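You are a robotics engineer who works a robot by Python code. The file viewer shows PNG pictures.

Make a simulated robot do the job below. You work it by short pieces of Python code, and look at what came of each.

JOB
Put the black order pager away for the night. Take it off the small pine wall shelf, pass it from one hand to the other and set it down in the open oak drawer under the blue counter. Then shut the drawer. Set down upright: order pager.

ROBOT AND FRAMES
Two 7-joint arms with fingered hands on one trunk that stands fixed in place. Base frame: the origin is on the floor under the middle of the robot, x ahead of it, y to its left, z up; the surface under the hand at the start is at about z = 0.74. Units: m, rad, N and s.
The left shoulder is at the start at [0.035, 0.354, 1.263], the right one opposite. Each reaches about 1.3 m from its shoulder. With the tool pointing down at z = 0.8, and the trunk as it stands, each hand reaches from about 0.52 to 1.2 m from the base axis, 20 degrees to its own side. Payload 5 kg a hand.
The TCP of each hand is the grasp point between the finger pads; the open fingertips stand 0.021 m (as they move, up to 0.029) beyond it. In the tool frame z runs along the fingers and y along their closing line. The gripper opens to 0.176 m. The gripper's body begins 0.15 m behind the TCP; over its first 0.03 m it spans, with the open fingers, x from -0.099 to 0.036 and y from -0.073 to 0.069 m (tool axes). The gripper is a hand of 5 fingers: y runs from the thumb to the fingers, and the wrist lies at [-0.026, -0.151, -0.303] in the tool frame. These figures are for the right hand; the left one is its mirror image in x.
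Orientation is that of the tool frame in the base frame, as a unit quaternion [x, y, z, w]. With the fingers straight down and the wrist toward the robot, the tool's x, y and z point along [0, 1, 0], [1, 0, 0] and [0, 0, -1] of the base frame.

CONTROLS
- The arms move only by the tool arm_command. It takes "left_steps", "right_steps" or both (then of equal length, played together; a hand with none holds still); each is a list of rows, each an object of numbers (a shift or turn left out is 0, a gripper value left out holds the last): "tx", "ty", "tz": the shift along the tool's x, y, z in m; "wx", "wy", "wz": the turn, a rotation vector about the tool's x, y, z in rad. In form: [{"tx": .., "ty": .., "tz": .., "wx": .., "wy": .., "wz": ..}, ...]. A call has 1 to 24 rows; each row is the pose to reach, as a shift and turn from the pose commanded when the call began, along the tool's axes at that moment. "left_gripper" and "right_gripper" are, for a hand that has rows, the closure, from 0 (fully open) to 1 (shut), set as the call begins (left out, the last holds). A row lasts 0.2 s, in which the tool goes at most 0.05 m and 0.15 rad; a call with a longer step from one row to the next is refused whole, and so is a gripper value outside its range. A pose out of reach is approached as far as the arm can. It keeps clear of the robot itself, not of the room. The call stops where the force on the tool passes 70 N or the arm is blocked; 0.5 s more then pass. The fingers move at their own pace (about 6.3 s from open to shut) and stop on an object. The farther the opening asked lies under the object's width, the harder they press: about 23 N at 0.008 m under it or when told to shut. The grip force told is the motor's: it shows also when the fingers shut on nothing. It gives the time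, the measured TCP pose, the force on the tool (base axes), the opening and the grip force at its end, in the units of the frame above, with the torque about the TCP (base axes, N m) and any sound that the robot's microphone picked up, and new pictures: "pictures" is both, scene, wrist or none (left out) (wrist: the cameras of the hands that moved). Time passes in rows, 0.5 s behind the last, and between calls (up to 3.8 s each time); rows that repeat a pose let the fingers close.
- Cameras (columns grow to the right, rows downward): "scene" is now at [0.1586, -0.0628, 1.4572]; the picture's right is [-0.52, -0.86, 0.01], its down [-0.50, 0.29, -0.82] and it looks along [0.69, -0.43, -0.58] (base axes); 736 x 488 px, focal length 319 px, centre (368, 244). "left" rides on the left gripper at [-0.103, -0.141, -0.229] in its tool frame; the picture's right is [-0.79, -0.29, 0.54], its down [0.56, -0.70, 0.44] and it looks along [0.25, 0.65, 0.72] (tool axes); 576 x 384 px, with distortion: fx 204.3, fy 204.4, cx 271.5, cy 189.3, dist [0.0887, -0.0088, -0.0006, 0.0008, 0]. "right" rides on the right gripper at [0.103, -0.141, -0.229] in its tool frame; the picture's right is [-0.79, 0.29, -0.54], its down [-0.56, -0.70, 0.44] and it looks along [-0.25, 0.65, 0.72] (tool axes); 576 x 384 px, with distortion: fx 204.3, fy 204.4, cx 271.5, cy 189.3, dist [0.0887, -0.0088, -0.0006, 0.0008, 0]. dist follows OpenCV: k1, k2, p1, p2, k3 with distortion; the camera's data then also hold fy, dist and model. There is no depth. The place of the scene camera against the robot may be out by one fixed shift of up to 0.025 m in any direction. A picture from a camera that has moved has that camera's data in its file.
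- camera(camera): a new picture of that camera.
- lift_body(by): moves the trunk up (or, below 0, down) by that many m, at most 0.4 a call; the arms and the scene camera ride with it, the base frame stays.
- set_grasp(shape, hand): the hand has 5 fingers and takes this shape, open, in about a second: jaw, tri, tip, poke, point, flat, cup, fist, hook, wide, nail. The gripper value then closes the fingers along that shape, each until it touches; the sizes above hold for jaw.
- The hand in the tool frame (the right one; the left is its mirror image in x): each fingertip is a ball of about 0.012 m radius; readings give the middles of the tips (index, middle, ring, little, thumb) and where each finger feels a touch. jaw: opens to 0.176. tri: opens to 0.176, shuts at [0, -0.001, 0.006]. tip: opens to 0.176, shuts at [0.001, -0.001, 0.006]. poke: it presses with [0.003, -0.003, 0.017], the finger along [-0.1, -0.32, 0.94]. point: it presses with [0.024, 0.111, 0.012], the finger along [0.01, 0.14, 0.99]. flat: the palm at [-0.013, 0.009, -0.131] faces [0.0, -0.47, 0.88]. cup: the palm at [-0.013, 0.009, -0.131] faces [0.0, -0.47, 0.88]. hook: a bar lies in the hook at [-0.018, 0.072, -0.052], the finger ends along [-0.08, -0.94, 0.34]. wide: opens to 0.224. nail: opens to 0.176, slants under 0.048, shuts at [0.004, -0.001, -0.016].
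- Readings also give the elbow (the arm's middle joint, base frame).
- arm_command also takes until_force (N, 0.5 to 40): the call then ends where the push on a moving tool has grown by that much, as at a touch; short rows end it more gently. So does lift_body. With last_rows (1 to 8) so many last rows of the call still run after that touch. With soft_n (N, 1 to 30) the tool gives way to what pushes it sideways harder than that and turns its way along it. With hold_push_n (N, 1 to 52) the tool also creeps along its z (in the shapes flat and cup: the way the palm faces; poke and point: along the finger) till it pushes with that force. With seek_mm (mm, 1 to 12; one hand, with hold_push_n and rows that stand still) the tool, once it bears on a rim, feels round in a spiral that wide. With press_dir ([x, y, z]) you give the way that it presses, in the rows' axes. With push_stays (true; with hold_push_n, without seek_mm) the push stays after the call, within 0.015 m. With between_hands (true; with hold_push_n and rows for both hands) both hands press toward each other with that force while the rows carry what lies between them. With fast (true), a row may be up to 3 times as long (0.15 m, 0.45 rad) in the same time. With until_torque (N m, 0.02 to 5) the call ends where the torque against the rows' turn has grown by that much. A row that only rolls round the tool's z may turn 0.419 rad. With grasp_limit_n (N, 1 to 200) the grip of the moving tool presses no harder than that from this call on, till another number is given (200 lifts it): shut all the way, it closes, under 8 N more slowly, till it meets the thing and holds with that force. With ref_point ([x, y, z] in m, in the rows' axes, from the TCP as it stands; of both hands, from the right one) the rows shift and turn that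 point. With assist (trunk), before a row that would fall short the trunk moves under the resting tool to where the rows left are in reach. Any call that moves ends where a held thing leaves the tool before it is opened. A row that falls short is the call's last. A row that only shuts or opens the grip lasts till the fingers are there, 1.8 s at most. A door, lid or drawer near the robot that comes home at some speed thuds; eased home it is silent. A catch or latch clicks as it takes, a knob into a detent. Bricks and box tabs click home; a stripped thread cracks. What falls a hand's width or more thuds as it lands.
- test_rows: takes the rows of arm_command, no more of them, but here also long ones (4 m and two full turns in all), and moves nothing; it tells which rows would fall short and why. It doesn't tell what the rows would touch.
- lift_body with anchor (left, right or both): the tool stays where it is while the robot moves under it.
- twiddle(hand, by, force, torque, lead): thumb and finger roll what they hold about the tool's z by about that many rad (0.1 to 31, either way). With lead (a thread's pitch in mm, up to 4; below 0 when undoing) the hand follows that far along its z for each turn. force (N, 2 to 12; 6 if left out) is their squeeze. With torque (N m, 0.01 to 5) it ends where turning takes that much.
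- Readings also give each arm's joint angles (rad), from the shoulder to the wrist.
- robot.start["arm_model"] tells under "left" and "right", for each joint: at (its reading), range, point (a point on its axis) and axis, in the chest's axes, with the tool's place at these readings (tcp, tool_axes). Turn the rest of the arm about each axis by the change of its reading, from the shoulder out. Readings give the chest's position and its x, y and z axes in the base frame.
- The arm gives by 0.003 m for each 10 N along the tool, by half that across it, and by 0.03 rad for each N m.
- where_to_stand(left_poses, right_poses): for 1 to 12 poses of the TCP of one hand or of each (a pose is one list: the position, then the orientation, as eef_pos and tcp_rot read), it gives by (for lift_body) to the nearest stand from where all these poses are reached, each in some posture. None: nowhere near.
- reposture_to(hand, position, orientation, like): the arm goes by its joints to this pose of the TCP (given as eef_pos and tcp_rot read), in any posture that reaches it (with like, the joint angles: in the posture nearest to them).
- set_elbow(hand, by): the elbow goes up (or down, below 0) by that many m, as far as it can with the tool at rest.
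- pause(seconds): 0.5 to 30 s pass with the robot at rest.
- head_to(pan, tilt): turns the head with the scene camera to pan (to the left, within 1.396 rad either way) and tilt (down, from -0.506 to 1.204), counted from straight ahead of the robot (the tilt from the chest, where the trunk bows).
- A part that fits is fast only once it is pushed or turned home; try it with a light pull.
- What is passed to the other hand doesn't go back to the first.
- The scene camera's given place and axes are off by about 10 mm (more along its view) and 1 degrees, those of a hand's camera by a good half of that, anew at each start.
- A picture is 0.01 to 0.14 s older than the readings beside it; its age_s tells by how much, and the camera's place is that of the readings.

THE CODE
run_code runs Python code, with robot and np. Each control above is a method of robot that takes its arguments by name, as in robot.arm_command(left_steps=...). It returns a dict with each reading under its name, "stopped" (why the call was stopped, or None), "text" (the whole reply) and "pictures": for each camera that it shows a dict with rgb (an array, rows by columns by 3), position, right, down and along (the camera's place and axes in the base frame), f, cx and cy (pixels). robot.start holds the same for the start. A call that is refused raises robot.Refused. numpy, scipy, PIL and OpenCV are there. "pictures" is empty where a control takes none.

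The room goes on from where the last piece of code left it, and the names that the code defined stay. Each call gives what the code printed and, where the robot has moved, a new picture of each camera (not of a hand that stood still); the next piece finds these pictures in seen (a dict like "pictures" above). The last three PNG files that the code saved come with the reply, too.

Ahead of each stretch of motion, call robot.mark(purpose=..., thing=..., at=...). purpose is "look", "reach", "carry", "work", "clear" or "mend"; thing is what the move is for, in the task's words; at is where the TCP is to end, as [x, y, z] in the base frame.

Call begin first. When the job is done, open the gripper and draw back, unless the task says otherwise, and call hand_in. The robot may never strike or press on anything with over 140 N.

Request:
begin()

```text
The code runs in /workdir/runs/start0.
time: 0.0
left_eef_pos: [0.7896, 0.042, 1.5112]
left_tcp_rot: [0.707, 0.708, 0.0, -0.001]
left_wrist_force: [0.1, 0.5, 0.1]
left_torque: [-0.04, 0.0, -0.05]
left_opening: 0.1756
left_grip_force: 0.0
left_shape: jaw
left_fingertips: [[-0.0111, 0.1002, 0.0055], [0.0201, 0.0995, 0.0069], [0.0483, 0.1009, 0.0009], [0.0752, 0.0982, -0.0313], [-0.0004, -0.1007, 0.004]]
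left_joint angles: [2.047, 0.065, -0.881, 1.115, 1.004, -2.026, 0.829]
left_elbow: [0.4803, 0.3611, 1.4893]
right_eef_pos: [0.617, -0.5799, 1.413]
right_tcp_rot: [0.707, 0.707, -0.002, -0.001]
right_wrist_force: [-0.7, 0.0, -0.7]
right_torque: [-0.01, 0.02, 0.02]
right_opening: 0.1755
right_grip_force: 0.0
right_shape: jaw
right_fingertips: [[0.0109, 0.0998, 0.006], [-0.0192, 0.1003, 0.0069], [-0.0475, 0.1007, 0.0002], [-0.0751, 0.0981, -0.0319], [0.0001, -0.1011, 0.004]]
right_joint angles: [1.826, 1.114, -0.723, 1.775, 1.445, -2.025, 0.545]
right_elbow: [0.2667, -0.7891, 1.3403]
trunk travel left (down, up): [-0.422, 0.379]
chest position: [0.0342, 0.0007, 1.2649]
chest axes: [[0.9973, 0.0004, -0.0736], [-0.0004, 1.0, 0.0], [0.0736, 0.0, 0.9973]]
head pan, tilt: [-0.545, 0.606]
at 0 s; pictures: scene, right, left
```

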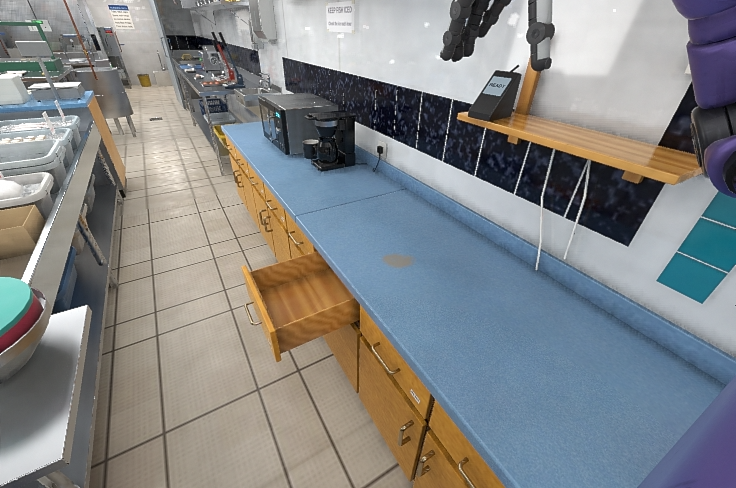

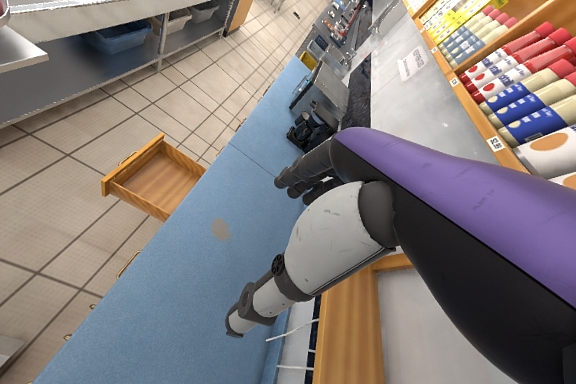

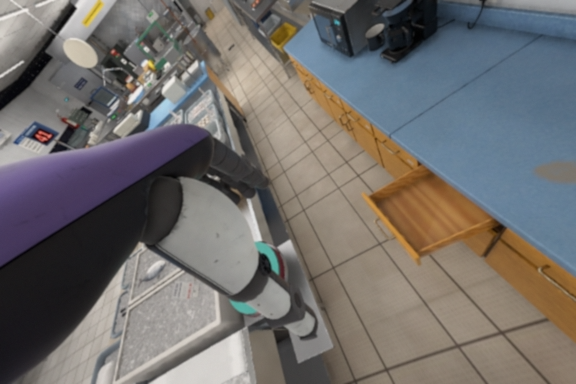

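```python
import cv2
from PIL import Image
s=robot.start
print(s.keys())
print(s['text'])
for k,v in s['pictures'].items():
    print(k,{a:b for a,b in v.items() if a!='rgb'})
print(s['arm_model'])
def crop(p,box,sc,name):
    im=Image.fromarray(np.asarray(p['rgb']).astype(np.uint8)).crop(box)
    im=im.resize((im.width*sc,im.height*sc),Image.BICUBIC); im.save(name)
P0=s['pictures']
crop(P0['scene'],(420,0,600,160),6,'a.png')
crop(P0['scene'],(220,220,400,380),6,'b.png')
```

```text
dict_keys(['stopped', 'text', 'time', 'left_eef_pos', 'left_tcp_rot', 'left_wrist_force', 'left_torque', 'left_opening', 'left_grip_force', 'left_shape', 'left_fingertips', 'left_joint angles', 'left_elbow', 'right_eef_pos', 'right_tcp_rot', 'right_wrist_force', 'right_torque', 'right_opening', 'right_grip_force', 'right_shape', 'right_fingertips', 'right_joint angles', 'right_elbow', 'trunk travel left (down, up)', 'chest position', 'chest axes', 'head pan, tilt', 'pictures', 'arm_model'])
time: 0.0
left_eef_pos: [0.7896, 0.042, 1.5112]
left_tcp_rot: [0.707, 0.708, 0.0, -0.001]
left_wrist_force: [0.1, 0.5, 0.1]
left_torque: [-0.04, 0.0, -0.05]
left_opening: 0.1756
left_grip_force: 0.0
left_shape: jaw
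left_fingertips: [[-0.0111, 0.1002, 0.0055], [0.0201, 0.0995, 0.0069], [0.0483, 0.1009, 0.0009], [0.0752, 0.0982, -0.0313], [-0.0004, -0.1007, 0.004]]
left_joint angles: [2.047, 0.065, -0.881, 1.115, 1.004, -2.026, 0.829]
left_elbow: [0.4803, 0.3611, 1.4893]
right_eef_pos: [0.617, -0.5799, 1.413]
right_tcp_rot: [0.707, 0.707, -0.002, -0.001]
right_wrist_force: [-0.7, 0.0, -0.7]
right_torque: [-0.01, 0.02, 0.02]
right_opening: 0.1755
right_grip_force: 0.0
right_shape: jaw
right_fingertips: [[0.0109, 0.0998, 0.006], [-0.0192, 0.1003, 0.0069], [-0.0475, 0.1007, 0.0002], [-0.0751, 0.0981, -0.0319], [0.0001, -0.1011, 0.004]]
right_joint angles: [1.826, 1.114, -0.723, 1.775, 1.445, -2.025, 0.545]
right_elbow: [0.2667, -0.7891, 1.3403]
trunk travel left (down, up): [-0.422, 0.379]
chest position: [0.0342, 0.0007, 1.2649]
chest axes: [[0.9973, 0.0004, -0.0736], [-0.0004, 1.0, 0.0], [0.0736, 0.0, 0.9973]]
head pan, tilt: [-0.545, 0.606]
scene {'position': array([ 0.1586, -0.0628,  1.4572]), 'right': array([-0.518 , -0.8554,  0.0075]), 'down': array([-0.4987,  0.2949, -0.8151]), 'along': array([ 0.695 , -0.4259, -0.5793]), 'f': 319.1, 'cx': 368.0, 'cy': 244.0, 'age_s': 0.036}
right {'position': array([ 0.4763, -0.476 ,  1.6421]), 'right': array([ 0.2893, -0.7893,  0.5417]), 'down': array([-0.7022, -0.5596, -0.4402]), 'along': array([ 0.6505, -0.253 , -0.7162]), 'f': 204.3, 'cx': 271.5, 'cy': 189.3, 'fy': 204.4, 'dist': array([ 0.0887, -0.0088, -0.0006,  0.0008,  0.    ]), 'model': 'radial', 'age_s': 0.048}
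left {'position': array([ 0.6496, -0.0619,  1.7399]), 'right': array([-0.2848, -0.7914, -0.541 ]), 'down': array([-0.7049,  0.5553, -0.4414]), 'along': array([ 0.6497,  0.2556, -0.716 ]), 'f': 204.3, 'cx': 271.5, 'cy': 189.3, 'fy': 204.4, 'dist': array([ 0.0887, -0.0088, -0.0006,  0.0008,  0.    ]), 'model': 'radial', 'age_s': 0.037}
{'left': {'at': [2.04814, 0.0651, -0.88157, 1.11527, 1.00409, -2.0258, 0.82921], 'range': [[-1.15192, 2.96706], [-0.40143, 2.56563], [-2.56563, 2.56563], [0.03491, 2.51327], [-2.86234, 2.86234], [-2.00713, 2.00713], [-3.00197, 3.00197]], 'point': [[0.0017, 0.2684, -0.0005], [0.0017, 0.3542, -0.0005], [0.1334, 0.3639, 0.0701], [0.4314, 0.3584, 0.2562], [0.4877, 0.2752, 0.3703], [0.5369, 0.0675, 0.5997], [0.5738, 0.0676, 0.5588]], 'axis': [[0.0, -1.0, 0.0], [-0.4722, 0.0, 0.8815], [-0.8796, -0.0651, -0.4712], [0.4009, -0.6347, -0.6607], [-0.1571, 0.6629, -0.7321], [-0.5462, -0.6759, -0.4948], [-0.67, -0.0019, 0.7423]], 'slides': [False, False, False, False, False, False, False], 'tcp': [0.7139, 0.0419, 0.3115], 'tool_axes': [[-0.0017, 1.0, 0.001], [0.9961, 0.0016, 0.0884], [0.0884, 0.0011, -0.9961]]}, 'right': {'at': [1.82614, 1.11335, -0.72274, 1.77413, 1.44601, -2.02476, 0.54489], 'range': [[-1.15192, 2.96706], [-0.40143, 2.56563], [-2.56563, 2.56563], [0.03491, 2.51327], [-2.86234, 2.86234], [-2.00713, 2.00713], [-3.00197, 3.00197]], 'point': [[0.0017, -0.2683, -0.0005], [0.0017, -0.3541, -0.0005], [0.0654, -0.4884, 0.0172], [0.2278, -0.7912, 0.0907], [0.287, -0.7524, 0.2252], [0.3742, -0.606, 0.4882], [0.411, -0.6061, 0.4473]], 'axis': [[0.0, -1.0, 0.0], [0.2666, 0.0, -0.9638], [0.4257, -0.8972, 0.1178], [-0.8249, -0.3312, 0.4581], [0.2784, 0.4673, 0.8391], [0.3855, -0.8546, 0.348], [0.6686, -0.0013, -0.7436]], 'slides': [False, False, False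, False, False, False, False], 'tcp': [0.5505, -0.5803, 0.1996], 'tool_axes': [[-0.0001, 1.0, -0.0018], [0.9963, 0.0002, 0.0864], [0.0864, -0.0018, -0.9963]]}}
at 0 s; pictures: a.png, b.png
```

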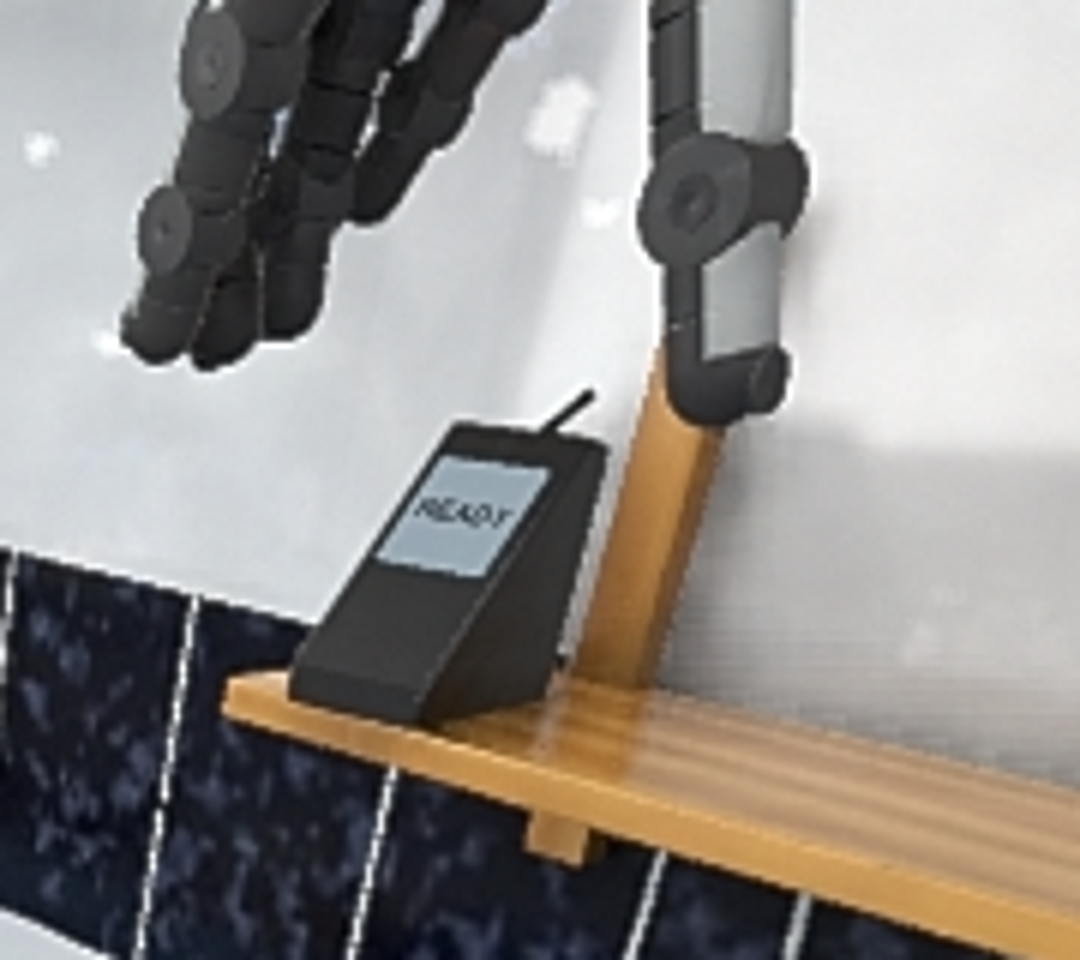

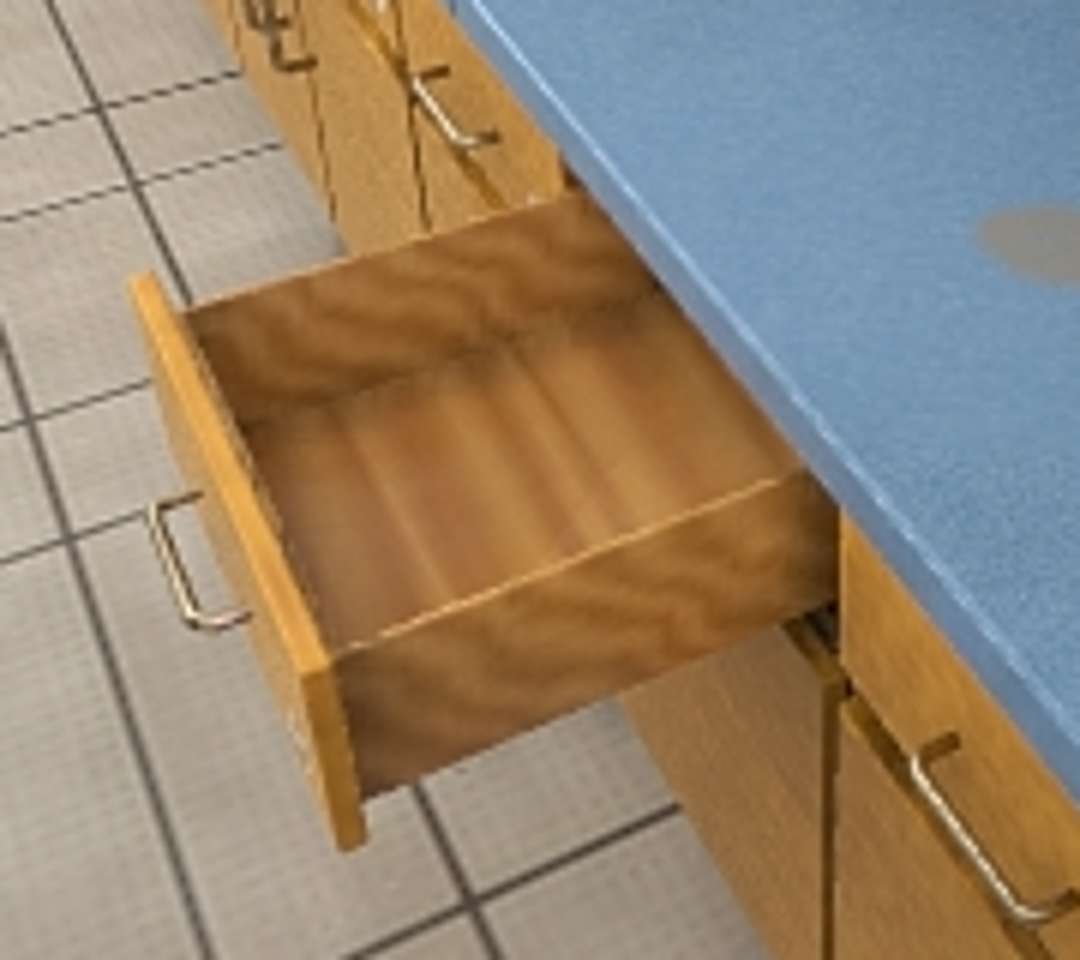

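```python
crop(P0['right'],(80,110,240,250),7,'a.png')
crop(P0['left'],(350,140,530,280),6,'b.png')
crop(P0['right'],(240,130,480,384),4,'c.png')
```

```text
at 0 s; pictures: a.png, b.png, c.png
```

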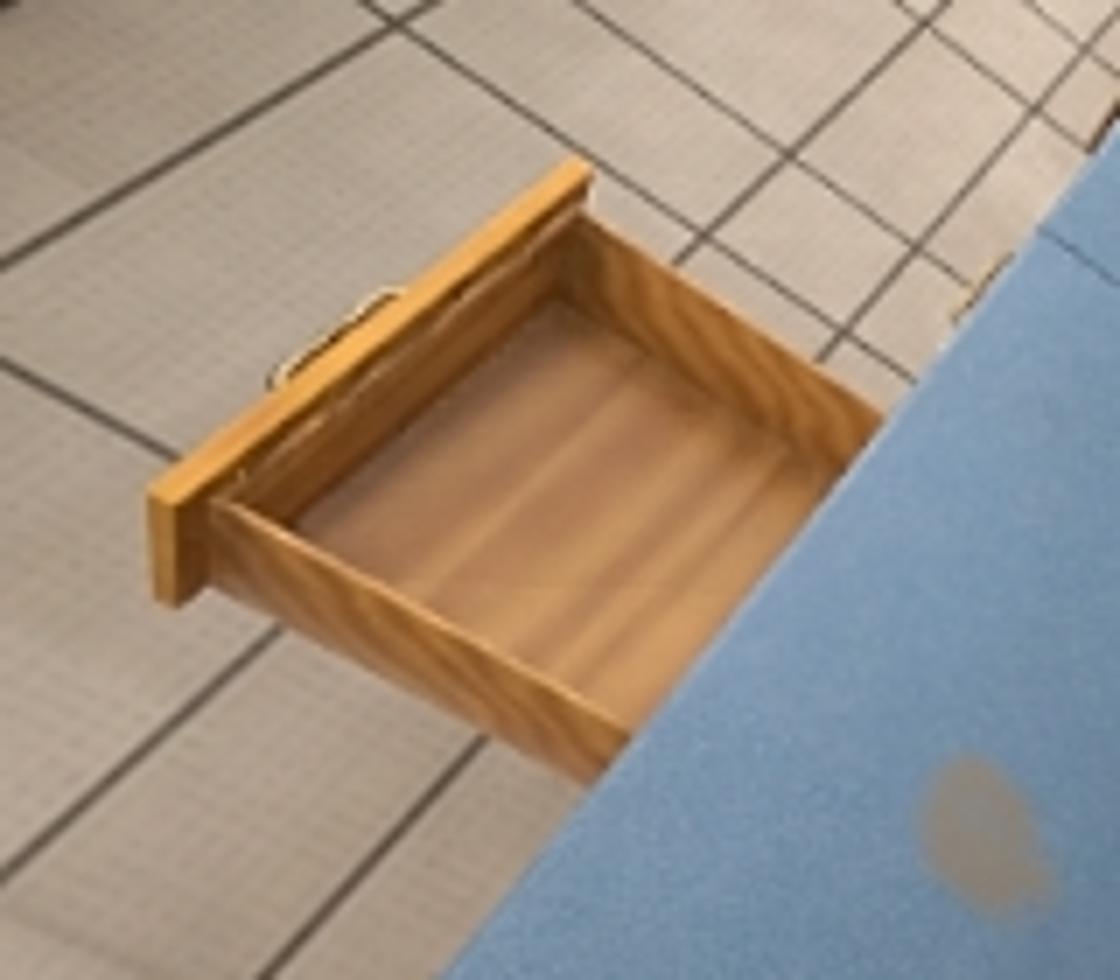

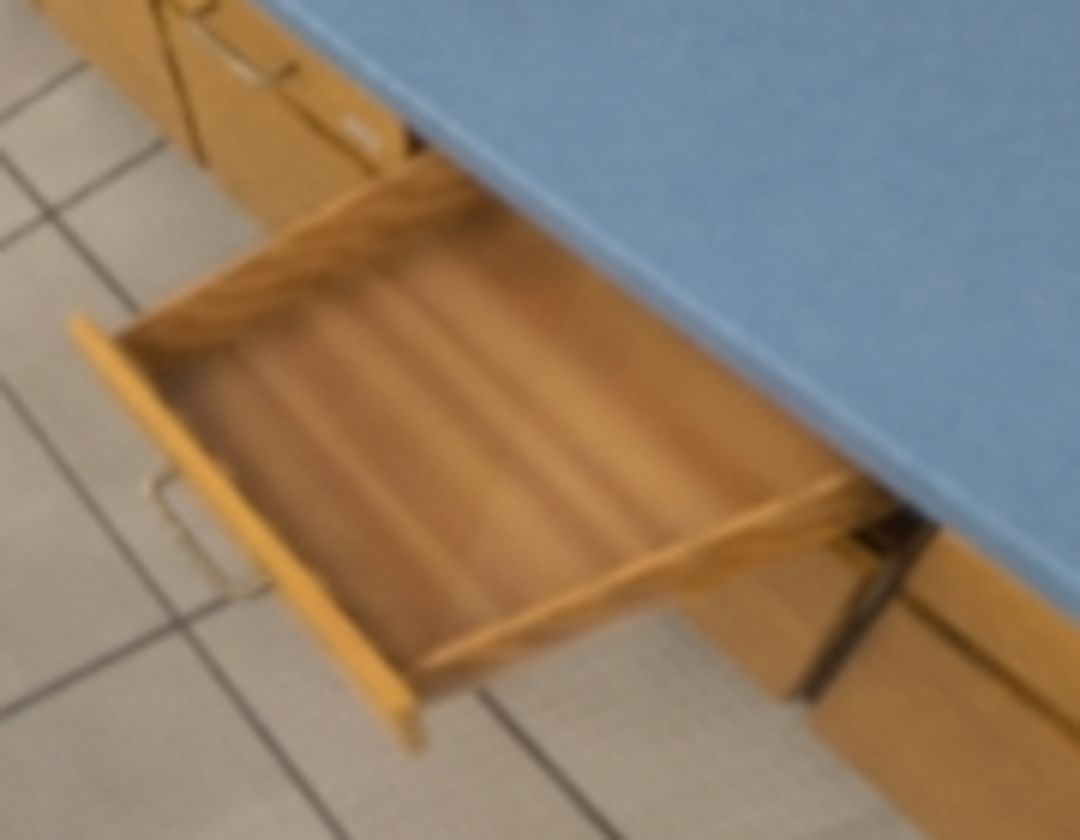

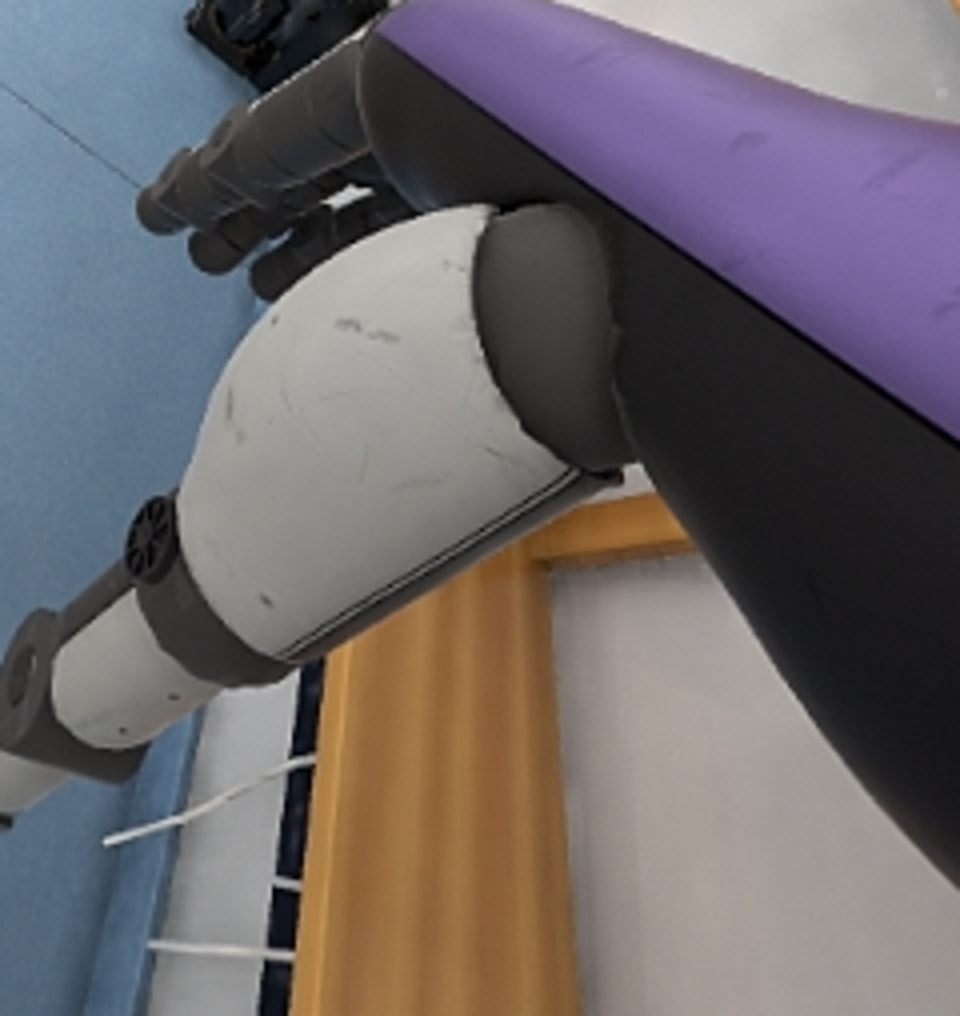

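```python
from scipy.spatial.transform import Rotation as Rot
np.set_printoptions(precision=4,suppress=True,linewidth=160)
def ray(p,uv):
    K=np.array([[p['f'],0,p['cx']],[0,p.get('fy',p['f']),p['cy']],[0,0,1]])
    d=np.array(p.get('dist',np.zeros(5)),float)
    n=cv2.undistortPointsIter(np.array([[uv]],float),K,d,None,None,(cv2.TERM_CRITERIA_COUNT|cv2.TERM_CRITERIA_EPS,100,1e-9))[0,0]
    v=n[0]*np.array(p['right'])+n[1]*np.array(p['down'])+np.array(p['along'])
    return np.array(p['position'],float),v/np.linalg.norm(v)
def proj(p,X):
    X=np.atleast_2d(np.array(X,float))-p['position']
    c=np.stack([X@p['right'],X@p['down'],X@p['along']],1)
    K=np.array([[p['f'],0,p['cx']],[0,p.get('fy',p['f']),p['cy']],[0,0,1]])
    return cv2.projectPoints(c,np.zeros(3),np.zeros(3),K,np.array(p.get('dist',np.zeros(5)),float))[0][:,0]
def tri(obs):
    A=np.zeros((3,3));b=np.zeros(3)
    for p,uv in obs:
        o,v=ray(p,uv);M=np.eye(3)-np.outer(v,v);A+=M;b+=M@o
    X=np.linalg.solve(A,b)
    return X,[np.round(proj(p,X)[0]-uv,1) for p,uv in obs]
def onz(p,uv,z):
    o,v=ray(p,uv);return o+v*(z-o[2])/v[2]
def C(x0,y0,sc):
    return lambda u,v:np.array([x0+u/sc-0.5,y0+v/sc-0.5])
cs=C(220,220,6);cr=C(80,110,7);cl=C(350,140,6)
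S,R_,L_=P0['scene'],P0['right'],P0['left']
pts={'front top near outer':[(S,cs(303,676)),(R_,cr(147,492)),(L_,cl(397,720))],
'front top far outer':[(S,cs(130,279)),(R_,cr(575,157)),(L_,cl(70,324))],
'front bottom near outer':[(S,cs(340,852)),(R_,cr(158,601)),(L_,cl(412,752))],
'side near top at front':[(S,cs(335,660)),(R_,cr(218,497)),(L_,cl(418,667))],
'side far top at front':[(S,cs(187,313)),(R_,cr(582,210)),(L_,cl(116,337))],
'floor far front':[(S,cs(243,428)),(R_,cr(558,296))],
'stain':[(S,(397.5,260.5)),(R_,cr(985,835)),(L_,(560,171))],
'handle near':[(S,cs(196,625)),(R_,cr(272,380)),(L_,cl(232,594))],
'handle far':[(S,cs(152,512)),(R_,cr(385,291)),(L_,cl(152,487))],
}
for k,v in pts.items():
    print(k,*tri(v))
    if len(v)==3: print('   hands only',*tri(v[1:]))
```

```text
front top near outer [ 0.8484 -0.1411  0.6877] [array([-0.6, -1.6]), array([-1.1,  2.1]), array([-1.4, -0.7])]
   hands only [ 0.8444 -0.1438  0.7101] [array([-1.5,  0.5]), array([-0.3, -1.2])]
front top far outer [ 1.217  -0.1417  0.6848] [array([-0.8, -1.4]), array([-0.4,  1.8]), array([-0.7, -0.2])]
   hands only [ 1.2045 -0.1439  0.7094] [array([-0.8,  0.3]), array([-0.1, -0.7])]
front bottom near outer [ 0.8524 -0.1415  0.5389] [array([ 0.8, -2. ]), array([-0.6,  1.6]), array([-2. ,  0.1])]
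   hands only [ 0.8463 -0.1471  0.5715] [array([-0.6,  0.2]), array([-0.1, -0.5])]
side near top at front [ 0.8713 -0.1651  0.6707] [array([ 0.4, -3.5]), array([0.2, 2.9]), array([-3.1,  1.1])]
   hands only [ 0.8609 -0.172   0.719 ] [array([-0.2,  0.1]), array([-0. , -0.1])]
side far top at front [ 1.195  -0.1658  0.6634] [array([-1.2, -1.7]), array([-0.3,  2.1]), array([-0.7, -0.1])]
   hands only [ 1.1815 -0.1672  0.6921] [array([-0.8,  0.3]), array([-0.1, -0.7])]
floor far front [ 1.1829 -0.1739  0.5689] [array([-2.8, -1.6]), array([0.3, 2.4])]
stain [ 0.908  -0.6446  0.719 ] [array([-1.8, -1.4]), array([0.7, 1.9]), array([-1.4,  1.3])]
   hands only [ 0.9017 -0.633   0.7472] [array([ 0.2, -0.1]), array([0.1, 0.3])]
handle near [ 0.9816 -0.1094  0.6137] [array([-0.2, -1.9]), array([-0.3,  1.9]), array([-1.4,  0.1])]
   hands only [ 0.9723 -0.1145  0.6451] [array([-0.6,  0.2]), array([-0.1, -0.5])]
handle far [ 1.0822 -0.1103  0.6148] [array([-0.1, -2. ]), array([0.3, 1.8]), array([-1.4,  0.7])]
   hands only [ 1.0686 -0.116   0.6501] [array([-0.1,  0. ]), array([-0., -0.])]
at 0 s; pictures: none, as the robot has not moved
```

```python
def ortho(p,xr,yr,z,res,name=None):
    xs=np.arange(xr[1],xr[0],-res);ys=np.arange(yr[1],yr[0],-res)
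    X,Y=np.meshgrid(xs,ys,indexing='ij')
    Q=np.stack([X.ravel(),Y.ravel(),np.full(X.size,z)],1)
    uv=proj(p,Q).reshape(len(xs),len(ys),2).astype(np.float32)
    im=cv2.remap(np.asarray(p['rgb']).astype(np.uint8),uv[...,0],uv[...,1],cv2.INTER_CUBIC)
    if name: Image.fromarray(im).save(name)
    return im
ims=[ortho(p,(0.5,3.5),(-0.6,0.7),0,0.003) for p in (S,R_,L_)]
Image.fromarray(np.hstack(ims)).save('a.png')
crop(S,(0,0,736,488),2,'b.png')
crop(R_,(0,0,576,384),3,'c.png')
```

```text
at 0 s; pictures: a.png, b.png, c.png
```

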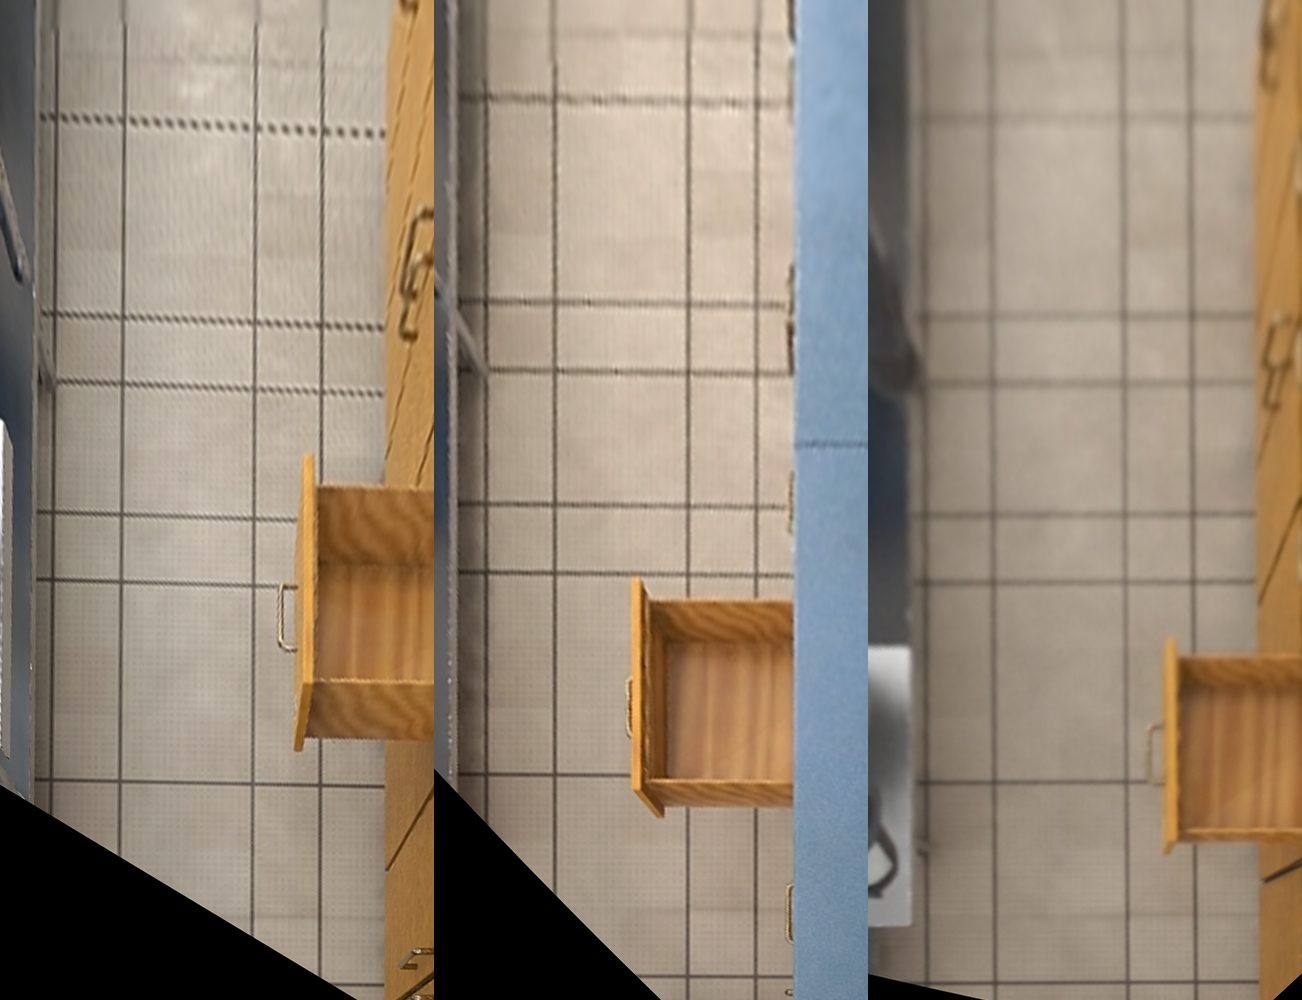

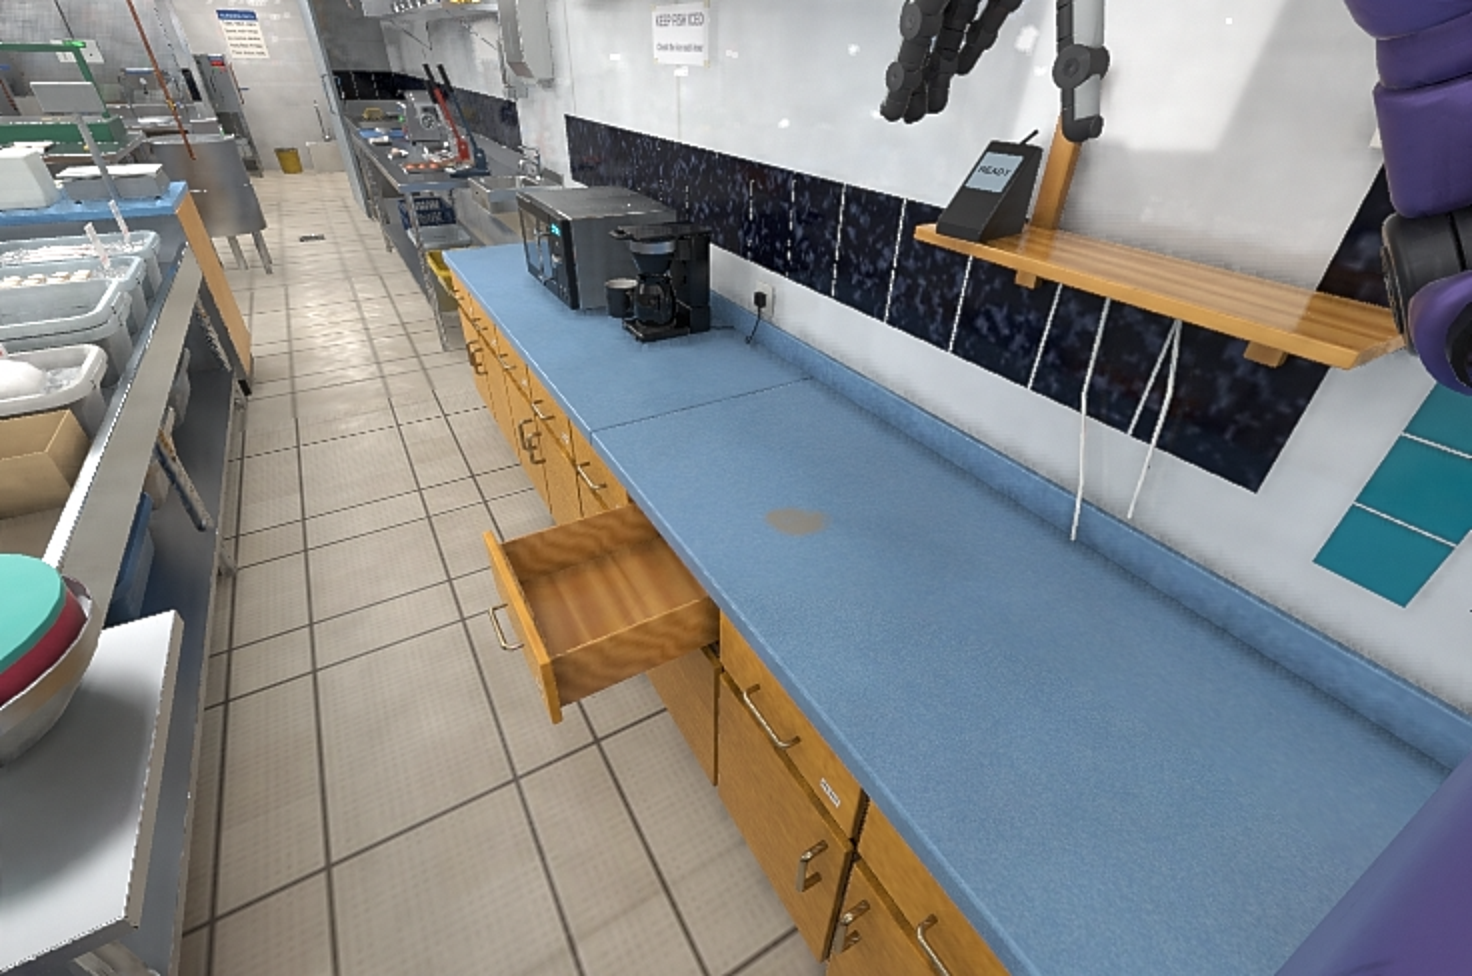

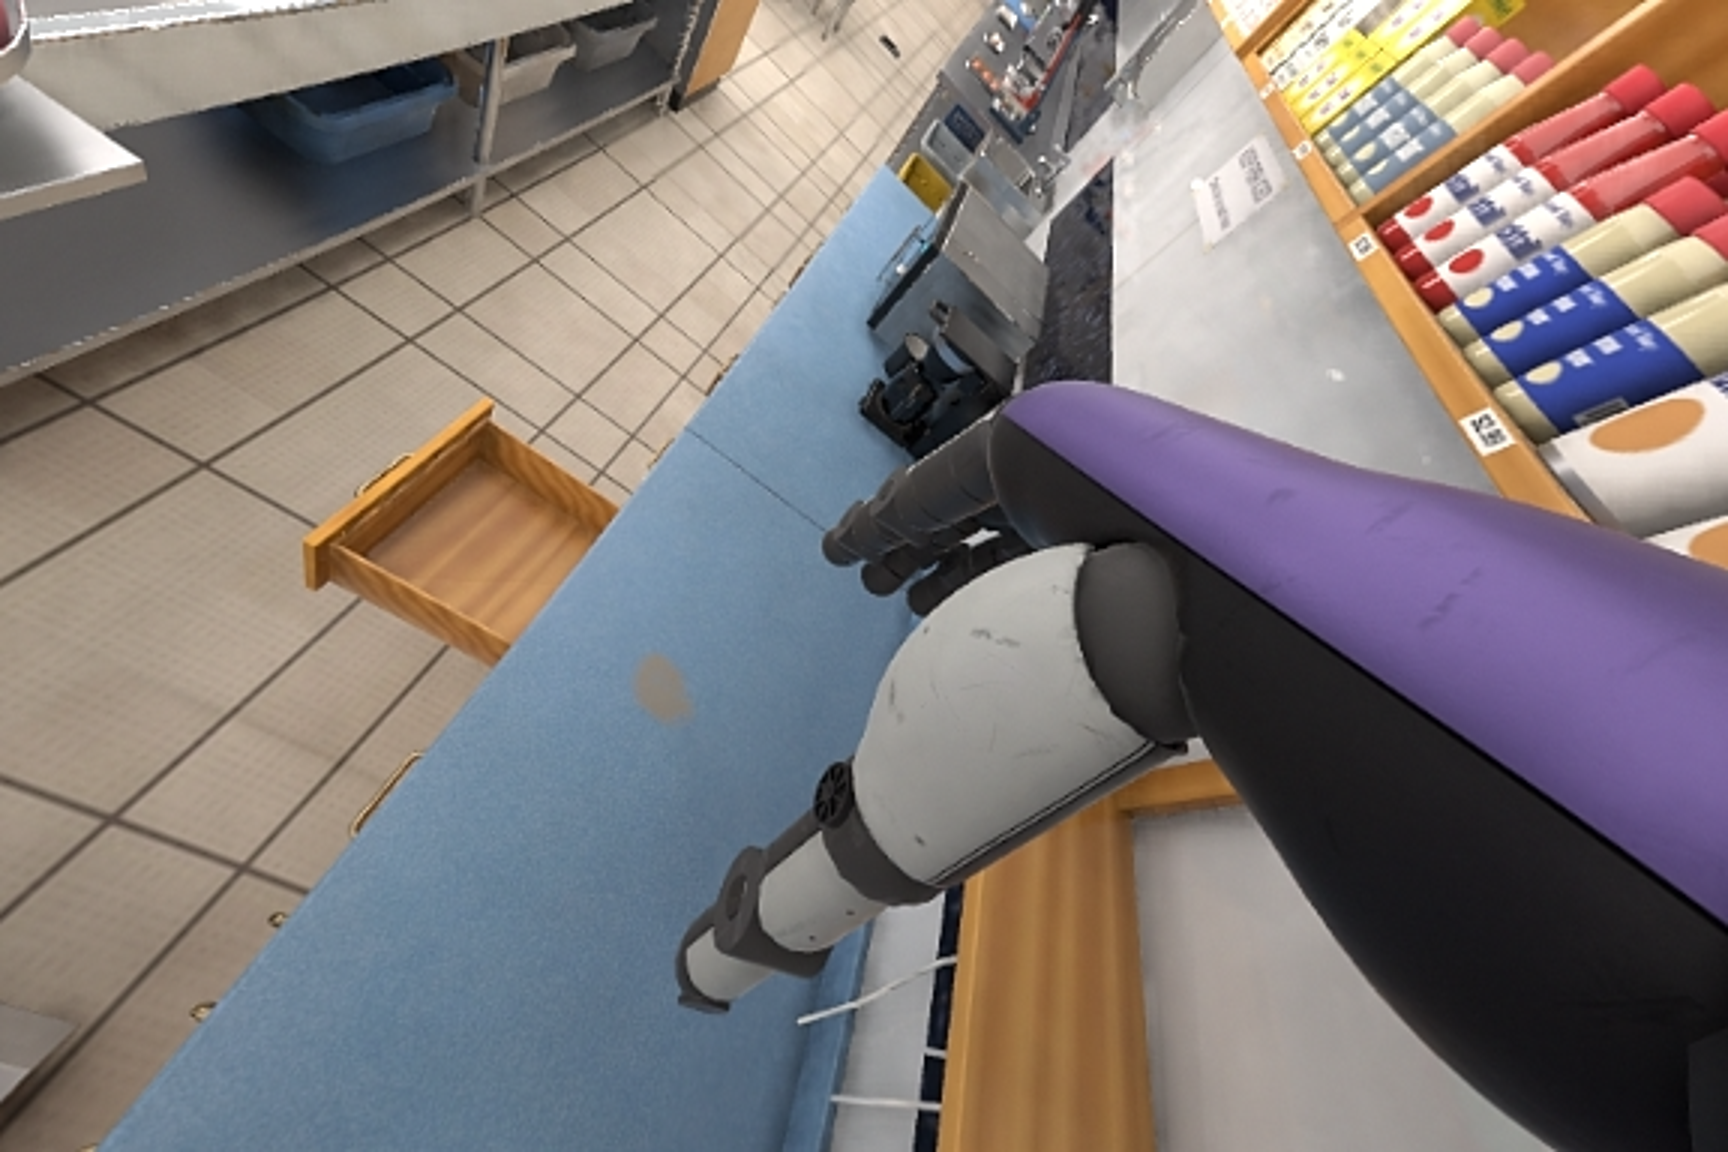

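```python
from scipy.optimize import least_squares
from scipy.ndimage import gaussian_filter1d, gaussian_filter
def refine(im,c,r,w=22,h=9):
    g=gaussian_filter(im.astype(float).mean(2),0.8)
    for _ in range(2):
        ci,ri=int(round(c)),int(round(r))
        def pk(a):
            a=gaussian_filter1d(a,1.2);i=np.argmin(a[1:-1])+1
            return i+0.5*(a[i-1]-a[i+1])/(a[i-1]-2*a[i]+a[i+1])-h
        ww=min(w,g.shape[0]-ri-1)
        c=ci+pk(g[ri-ww:ri+ww+1,ci-h:ci+h+1].mean(0))
        r=ri+pk(g[ri-h:ri+h+1,ci-14:ci+15].mean(1))
    return c,r
# tile index (ix,iy): x=x0+ix*t, y=y0+iy*t
G={0:{(0,0):(252,784),(0,-1):(320,785),(0,2):(120,781),(0,3):(52,779),(3,0):(253,585),(3,2):(121,581),(4,0):(254,518),(4,2):(122,514),(6,0):(254,390),(6,2):(122,384),(6,-1):(321,392),(7,0):(254,323),(7,2):(123,318),(7,-1):(321,326),(10,0):(256,128),(10,2):(124,121),(10,-1):(322,131)},
1:{(0,2):(121,774),(0,3):(53,773),(3,0):(254,574),(3,2):(121,573),(3,-1):(321,575),(4,0):(254,506),(4,2):(121,505),(4,-1):(321,507),(6,0):(255,372),(6,2):(121,370),(6,-1):(322,373),(7,0):(255,304),(7,2):(121,301),(7,-1):(322,305),(10,0):(255,101),(10,2):(121,99),(-3,0):(253,976),(-3,-1):(320,976)},
2:{(0,2):(127,782),(0,0):(259,782),(3,0):(258,581),(3,2):(126,582),(3,-1):(325,581),(4,0):(258,515),(4,2):(126,515),(4,-1):(325,515),(6,0):(257,383),(6,2):(125,383),(6,-1):(324,383),(7,0):(256,316),(7,2):(124,316),(7,-1):(323,316),(10,0):(255,118),(10,2):(123,117),(-3,0):(261,982),(-3,-1):(328,982)}}
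cams=[S,R_,L_]
fl=[]
for k in G:
    for idx,(c,r) in G[k].items():
        c,r=refine(ims[k],c,r)
        X=np.array([3.5-r*0.003,0.7-c*0.003,0]);fl.append((k,idx,proj(cams[k],X)[0]))
def tips(r,h):
    return np.array(r[h+'_eef_pos'])+Rot.from_quat(r[h+'_tcp_rot']).apply(np.array(r[h+'_fingertips']))
def overlay(p,X,box,sc,name,rad=None):
    from PIL import ImageDraw
    im=Image.fromarray(np.asarray(p['rgb']).astype(np.uint8)).crop(box);im=im.resize((im.width*sc,im.height*sc),Image.BICUBIC)
    d=ImageDraw.Draw(im);X=np.atleast_2d(X)
    for x,uv in zip(X,proj(p,X)):
        u,v=(uv+0.5-np.array(box[:2]))*sc
        d.ellipse([u-2,v-2,u+2,v+2],fill=(255,0,0))
        if rad:
            rr=rad*p['f']/((x-p['position'])@p['along'])*sc;d.ellipse([u-rr,v-rr,u+rr,v+rr],outline=(0,255,0))
    im.save(name)
overlay(S,tips(s,'right'),(420,0,600,160),6,'a.png',0.012)
overlay(R_,tips(s,'right'),(200,140,360,360),5,'b.png',0.012)
overlay(L_,tips(s,'left'),(200,140,360,360),5,'c.png',0.012)
```

```text
at 0 s; pictures: a.png, b.png, c.png
```

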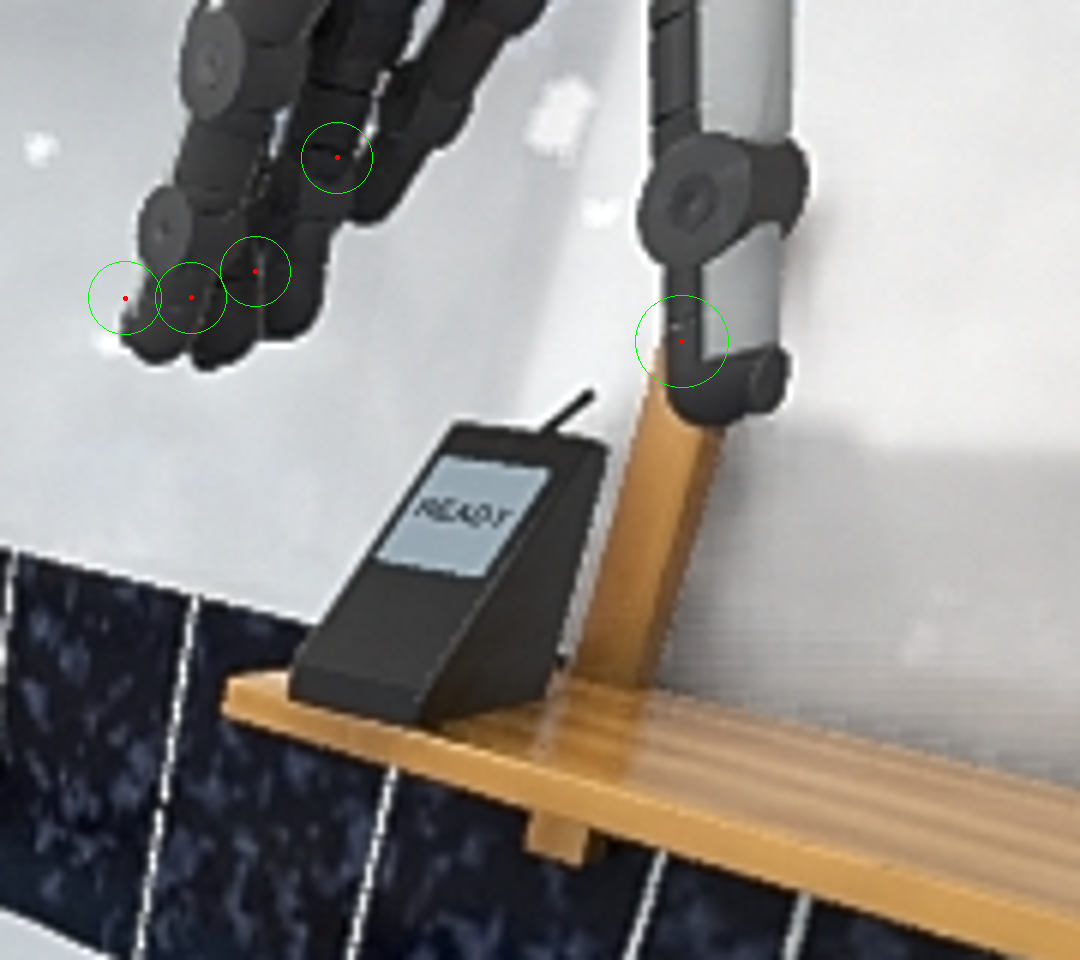

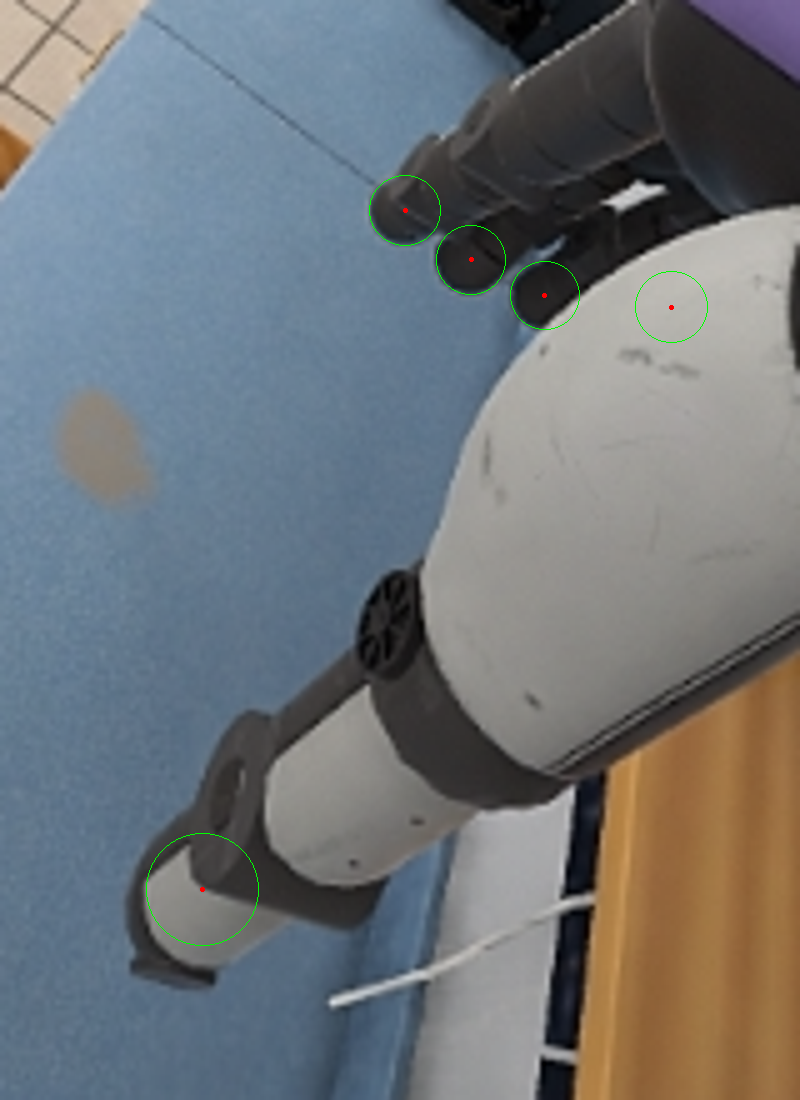

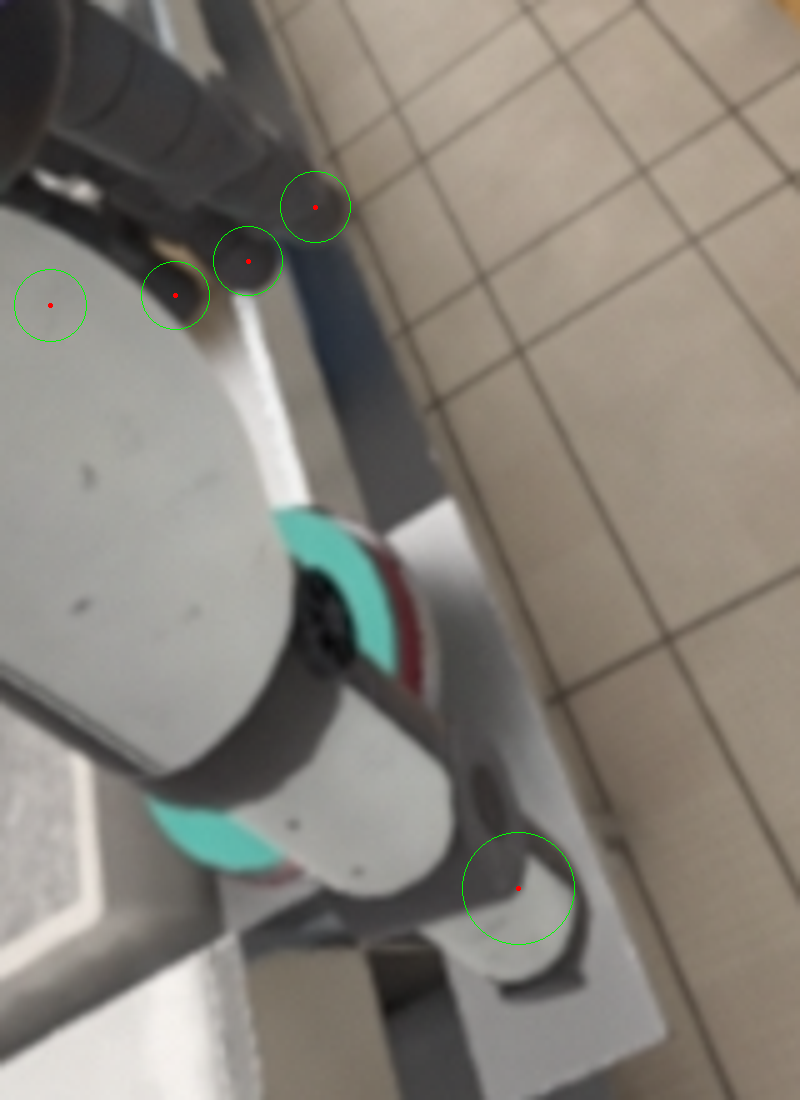

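```python
def corr(p,c):
    q=dict(p);M=np.stack([p['right'],p['down'],p['along']],1)
    U,_,Vt=np.linalg.svd(M);M=U@Vt
    q['position']=np.array(p['position'])+M@c[:3]
    M2=M@Rot.from_rotvec(c[3:]).as_matrix()
    q['right'],q['down'],q['along']=M2.T
    return q
cp=C(420,0,6);ct=C(200,140,5)
tr=tips(s,'right');tl=tips(s,'left')
known=[(0,tr[0],cp(158,331)),(0,tr[1],cp(222,334)),(0,tr[2],cp(290,307)),(0,tr[3],cp(368,192)),(0,tr[4],cp(711,382)),
(1,tr[0],ct(404,208)),(1,tr[1],ct(470,259)),(1,tr[2],ct(545,294)),
(2,tl[0],ct(310,208)),(2,tl[1],ct(244,260)),(2,tl[2],ct(168,295))]
names=list(pts)
def res(x):
    cc=[corr(cams[k],x[6*k:6*k+6]) for k in range(3)]
    x0,y0,t,a=x[18:22];r=[]
    for k,(i,j),uv in fl:
        X=[x0+t*(i*np.cos(a)-j*np.sin(a)),y0+t*(i*np.sin(a)+j*np.cos(a)),0]
        r+=list((proj(cc[k],X)[0]-uv)/0.25)
    for k,X,uv in known: r+=list((proj(cc[k],X)[0]-uv)/0.6)
    for n,nm in enumerate(names):
        for p,uv in pts[nm]:
            k=[i for i in range(3) if cams[i] is p][0]
            r+=list((proj(cc[k],x[22+3*n:25+3*n])[0]-uv)/0.7)
    r+=list(x[0:3]/0.015)+list(x[3:6]/0.017)
    for k in(1,2): r+=list(x[6*k:6*k+3]/0.005)+list(x[6*k+3:6*k+6]/0.01)
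    return np.array(r)
x0=np.r_[np.zeros(18),1.15,-0.06,0.2,0,np.concatenate([tri(pts[n])[0] for n in names])]
sol=least_squares(res,x0,loss='soft_l1');x=sol.x
print(x[:18].reshape(3,6),x[18:22],np.sqrt(np.mean(sol.fun**2)))
print(np.sqrt(np.diag(np.linalg.inv(sol.jac.T@sol.jac)))[:22])
CAL={'scene':x[0:6],'right':x[6:12],'left':x[12:18]}
for n,nm in enumerate(names): print(nm,x[22+3*n:25+3*n])
Sc,Rc,Lc=[corr(cams[k],x[6*k:6*k+6]) for k in range(3)]
print(sol.fun[2*len(fl):2*len(fl)+22])
```

```text
[[-0.0059  0.006   0.0012  0.0175  0.0007 -0.017 ]
 [-0.0001  0.0003 -0.0004 -0.0019  0.0012 -0.011 ]
 [ 0.0029  0.0014  0.0028  0.0034 -0.0037  0.0015]] [ 1.1625 -0.0732  0.2002  0.0038] 0.8216231120102468
[0.0034 0.0021 0.0023 0.0014 0.0036 0.0025 0.0012 0.0012 0.0027 0.0026 0.0024 0.0031 0.0013 0.0013 0.0025 0.0029 0.0026 0.0029 0.0028 0.0034 0.0003 0.004 ]
front top near outer [ 0.85   -0.144   0.6875]
front top far outer [ 1.2159 -0.1424  0.6875]
front bottom near outer [ 0.8535 -0.1449  0.5406]
side near top at front [ 0.8722 -0.1652  0.668 ]
side far top at front [ 1.1936 -0.167   0.6665]
floor far front [ 1.1658 -0.1808  0.585 ]
stain [ 0.9091 -0.6402  0.7304]
handle near [ 0.9819 -0.1117  0.6143]
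handle far [ 1.0805 -0.1114  0.6167]
[-0.1921  0.1202  0.1658 -0.3464 -1.153   0.4492  0.0966  1.7234  0.8572 -1.1053  0.2159  0.0141  0.0227 -0.3467 -0.5557  0.1506  0.0679 -0.5952 -0.3867
  0.2695  0.5049  0.1164]
at 0 s; pictures: none, as the robot has not moved
```

```python
crop(S,(455,55,545,135),12,'a.png')
crop(S,(560,100,736,280),6,'b.png')
crop(R_,(260,230,430,384),7,'c.png')
```

```text
at 0 s; pictures: a.png, b.png, c.png
```

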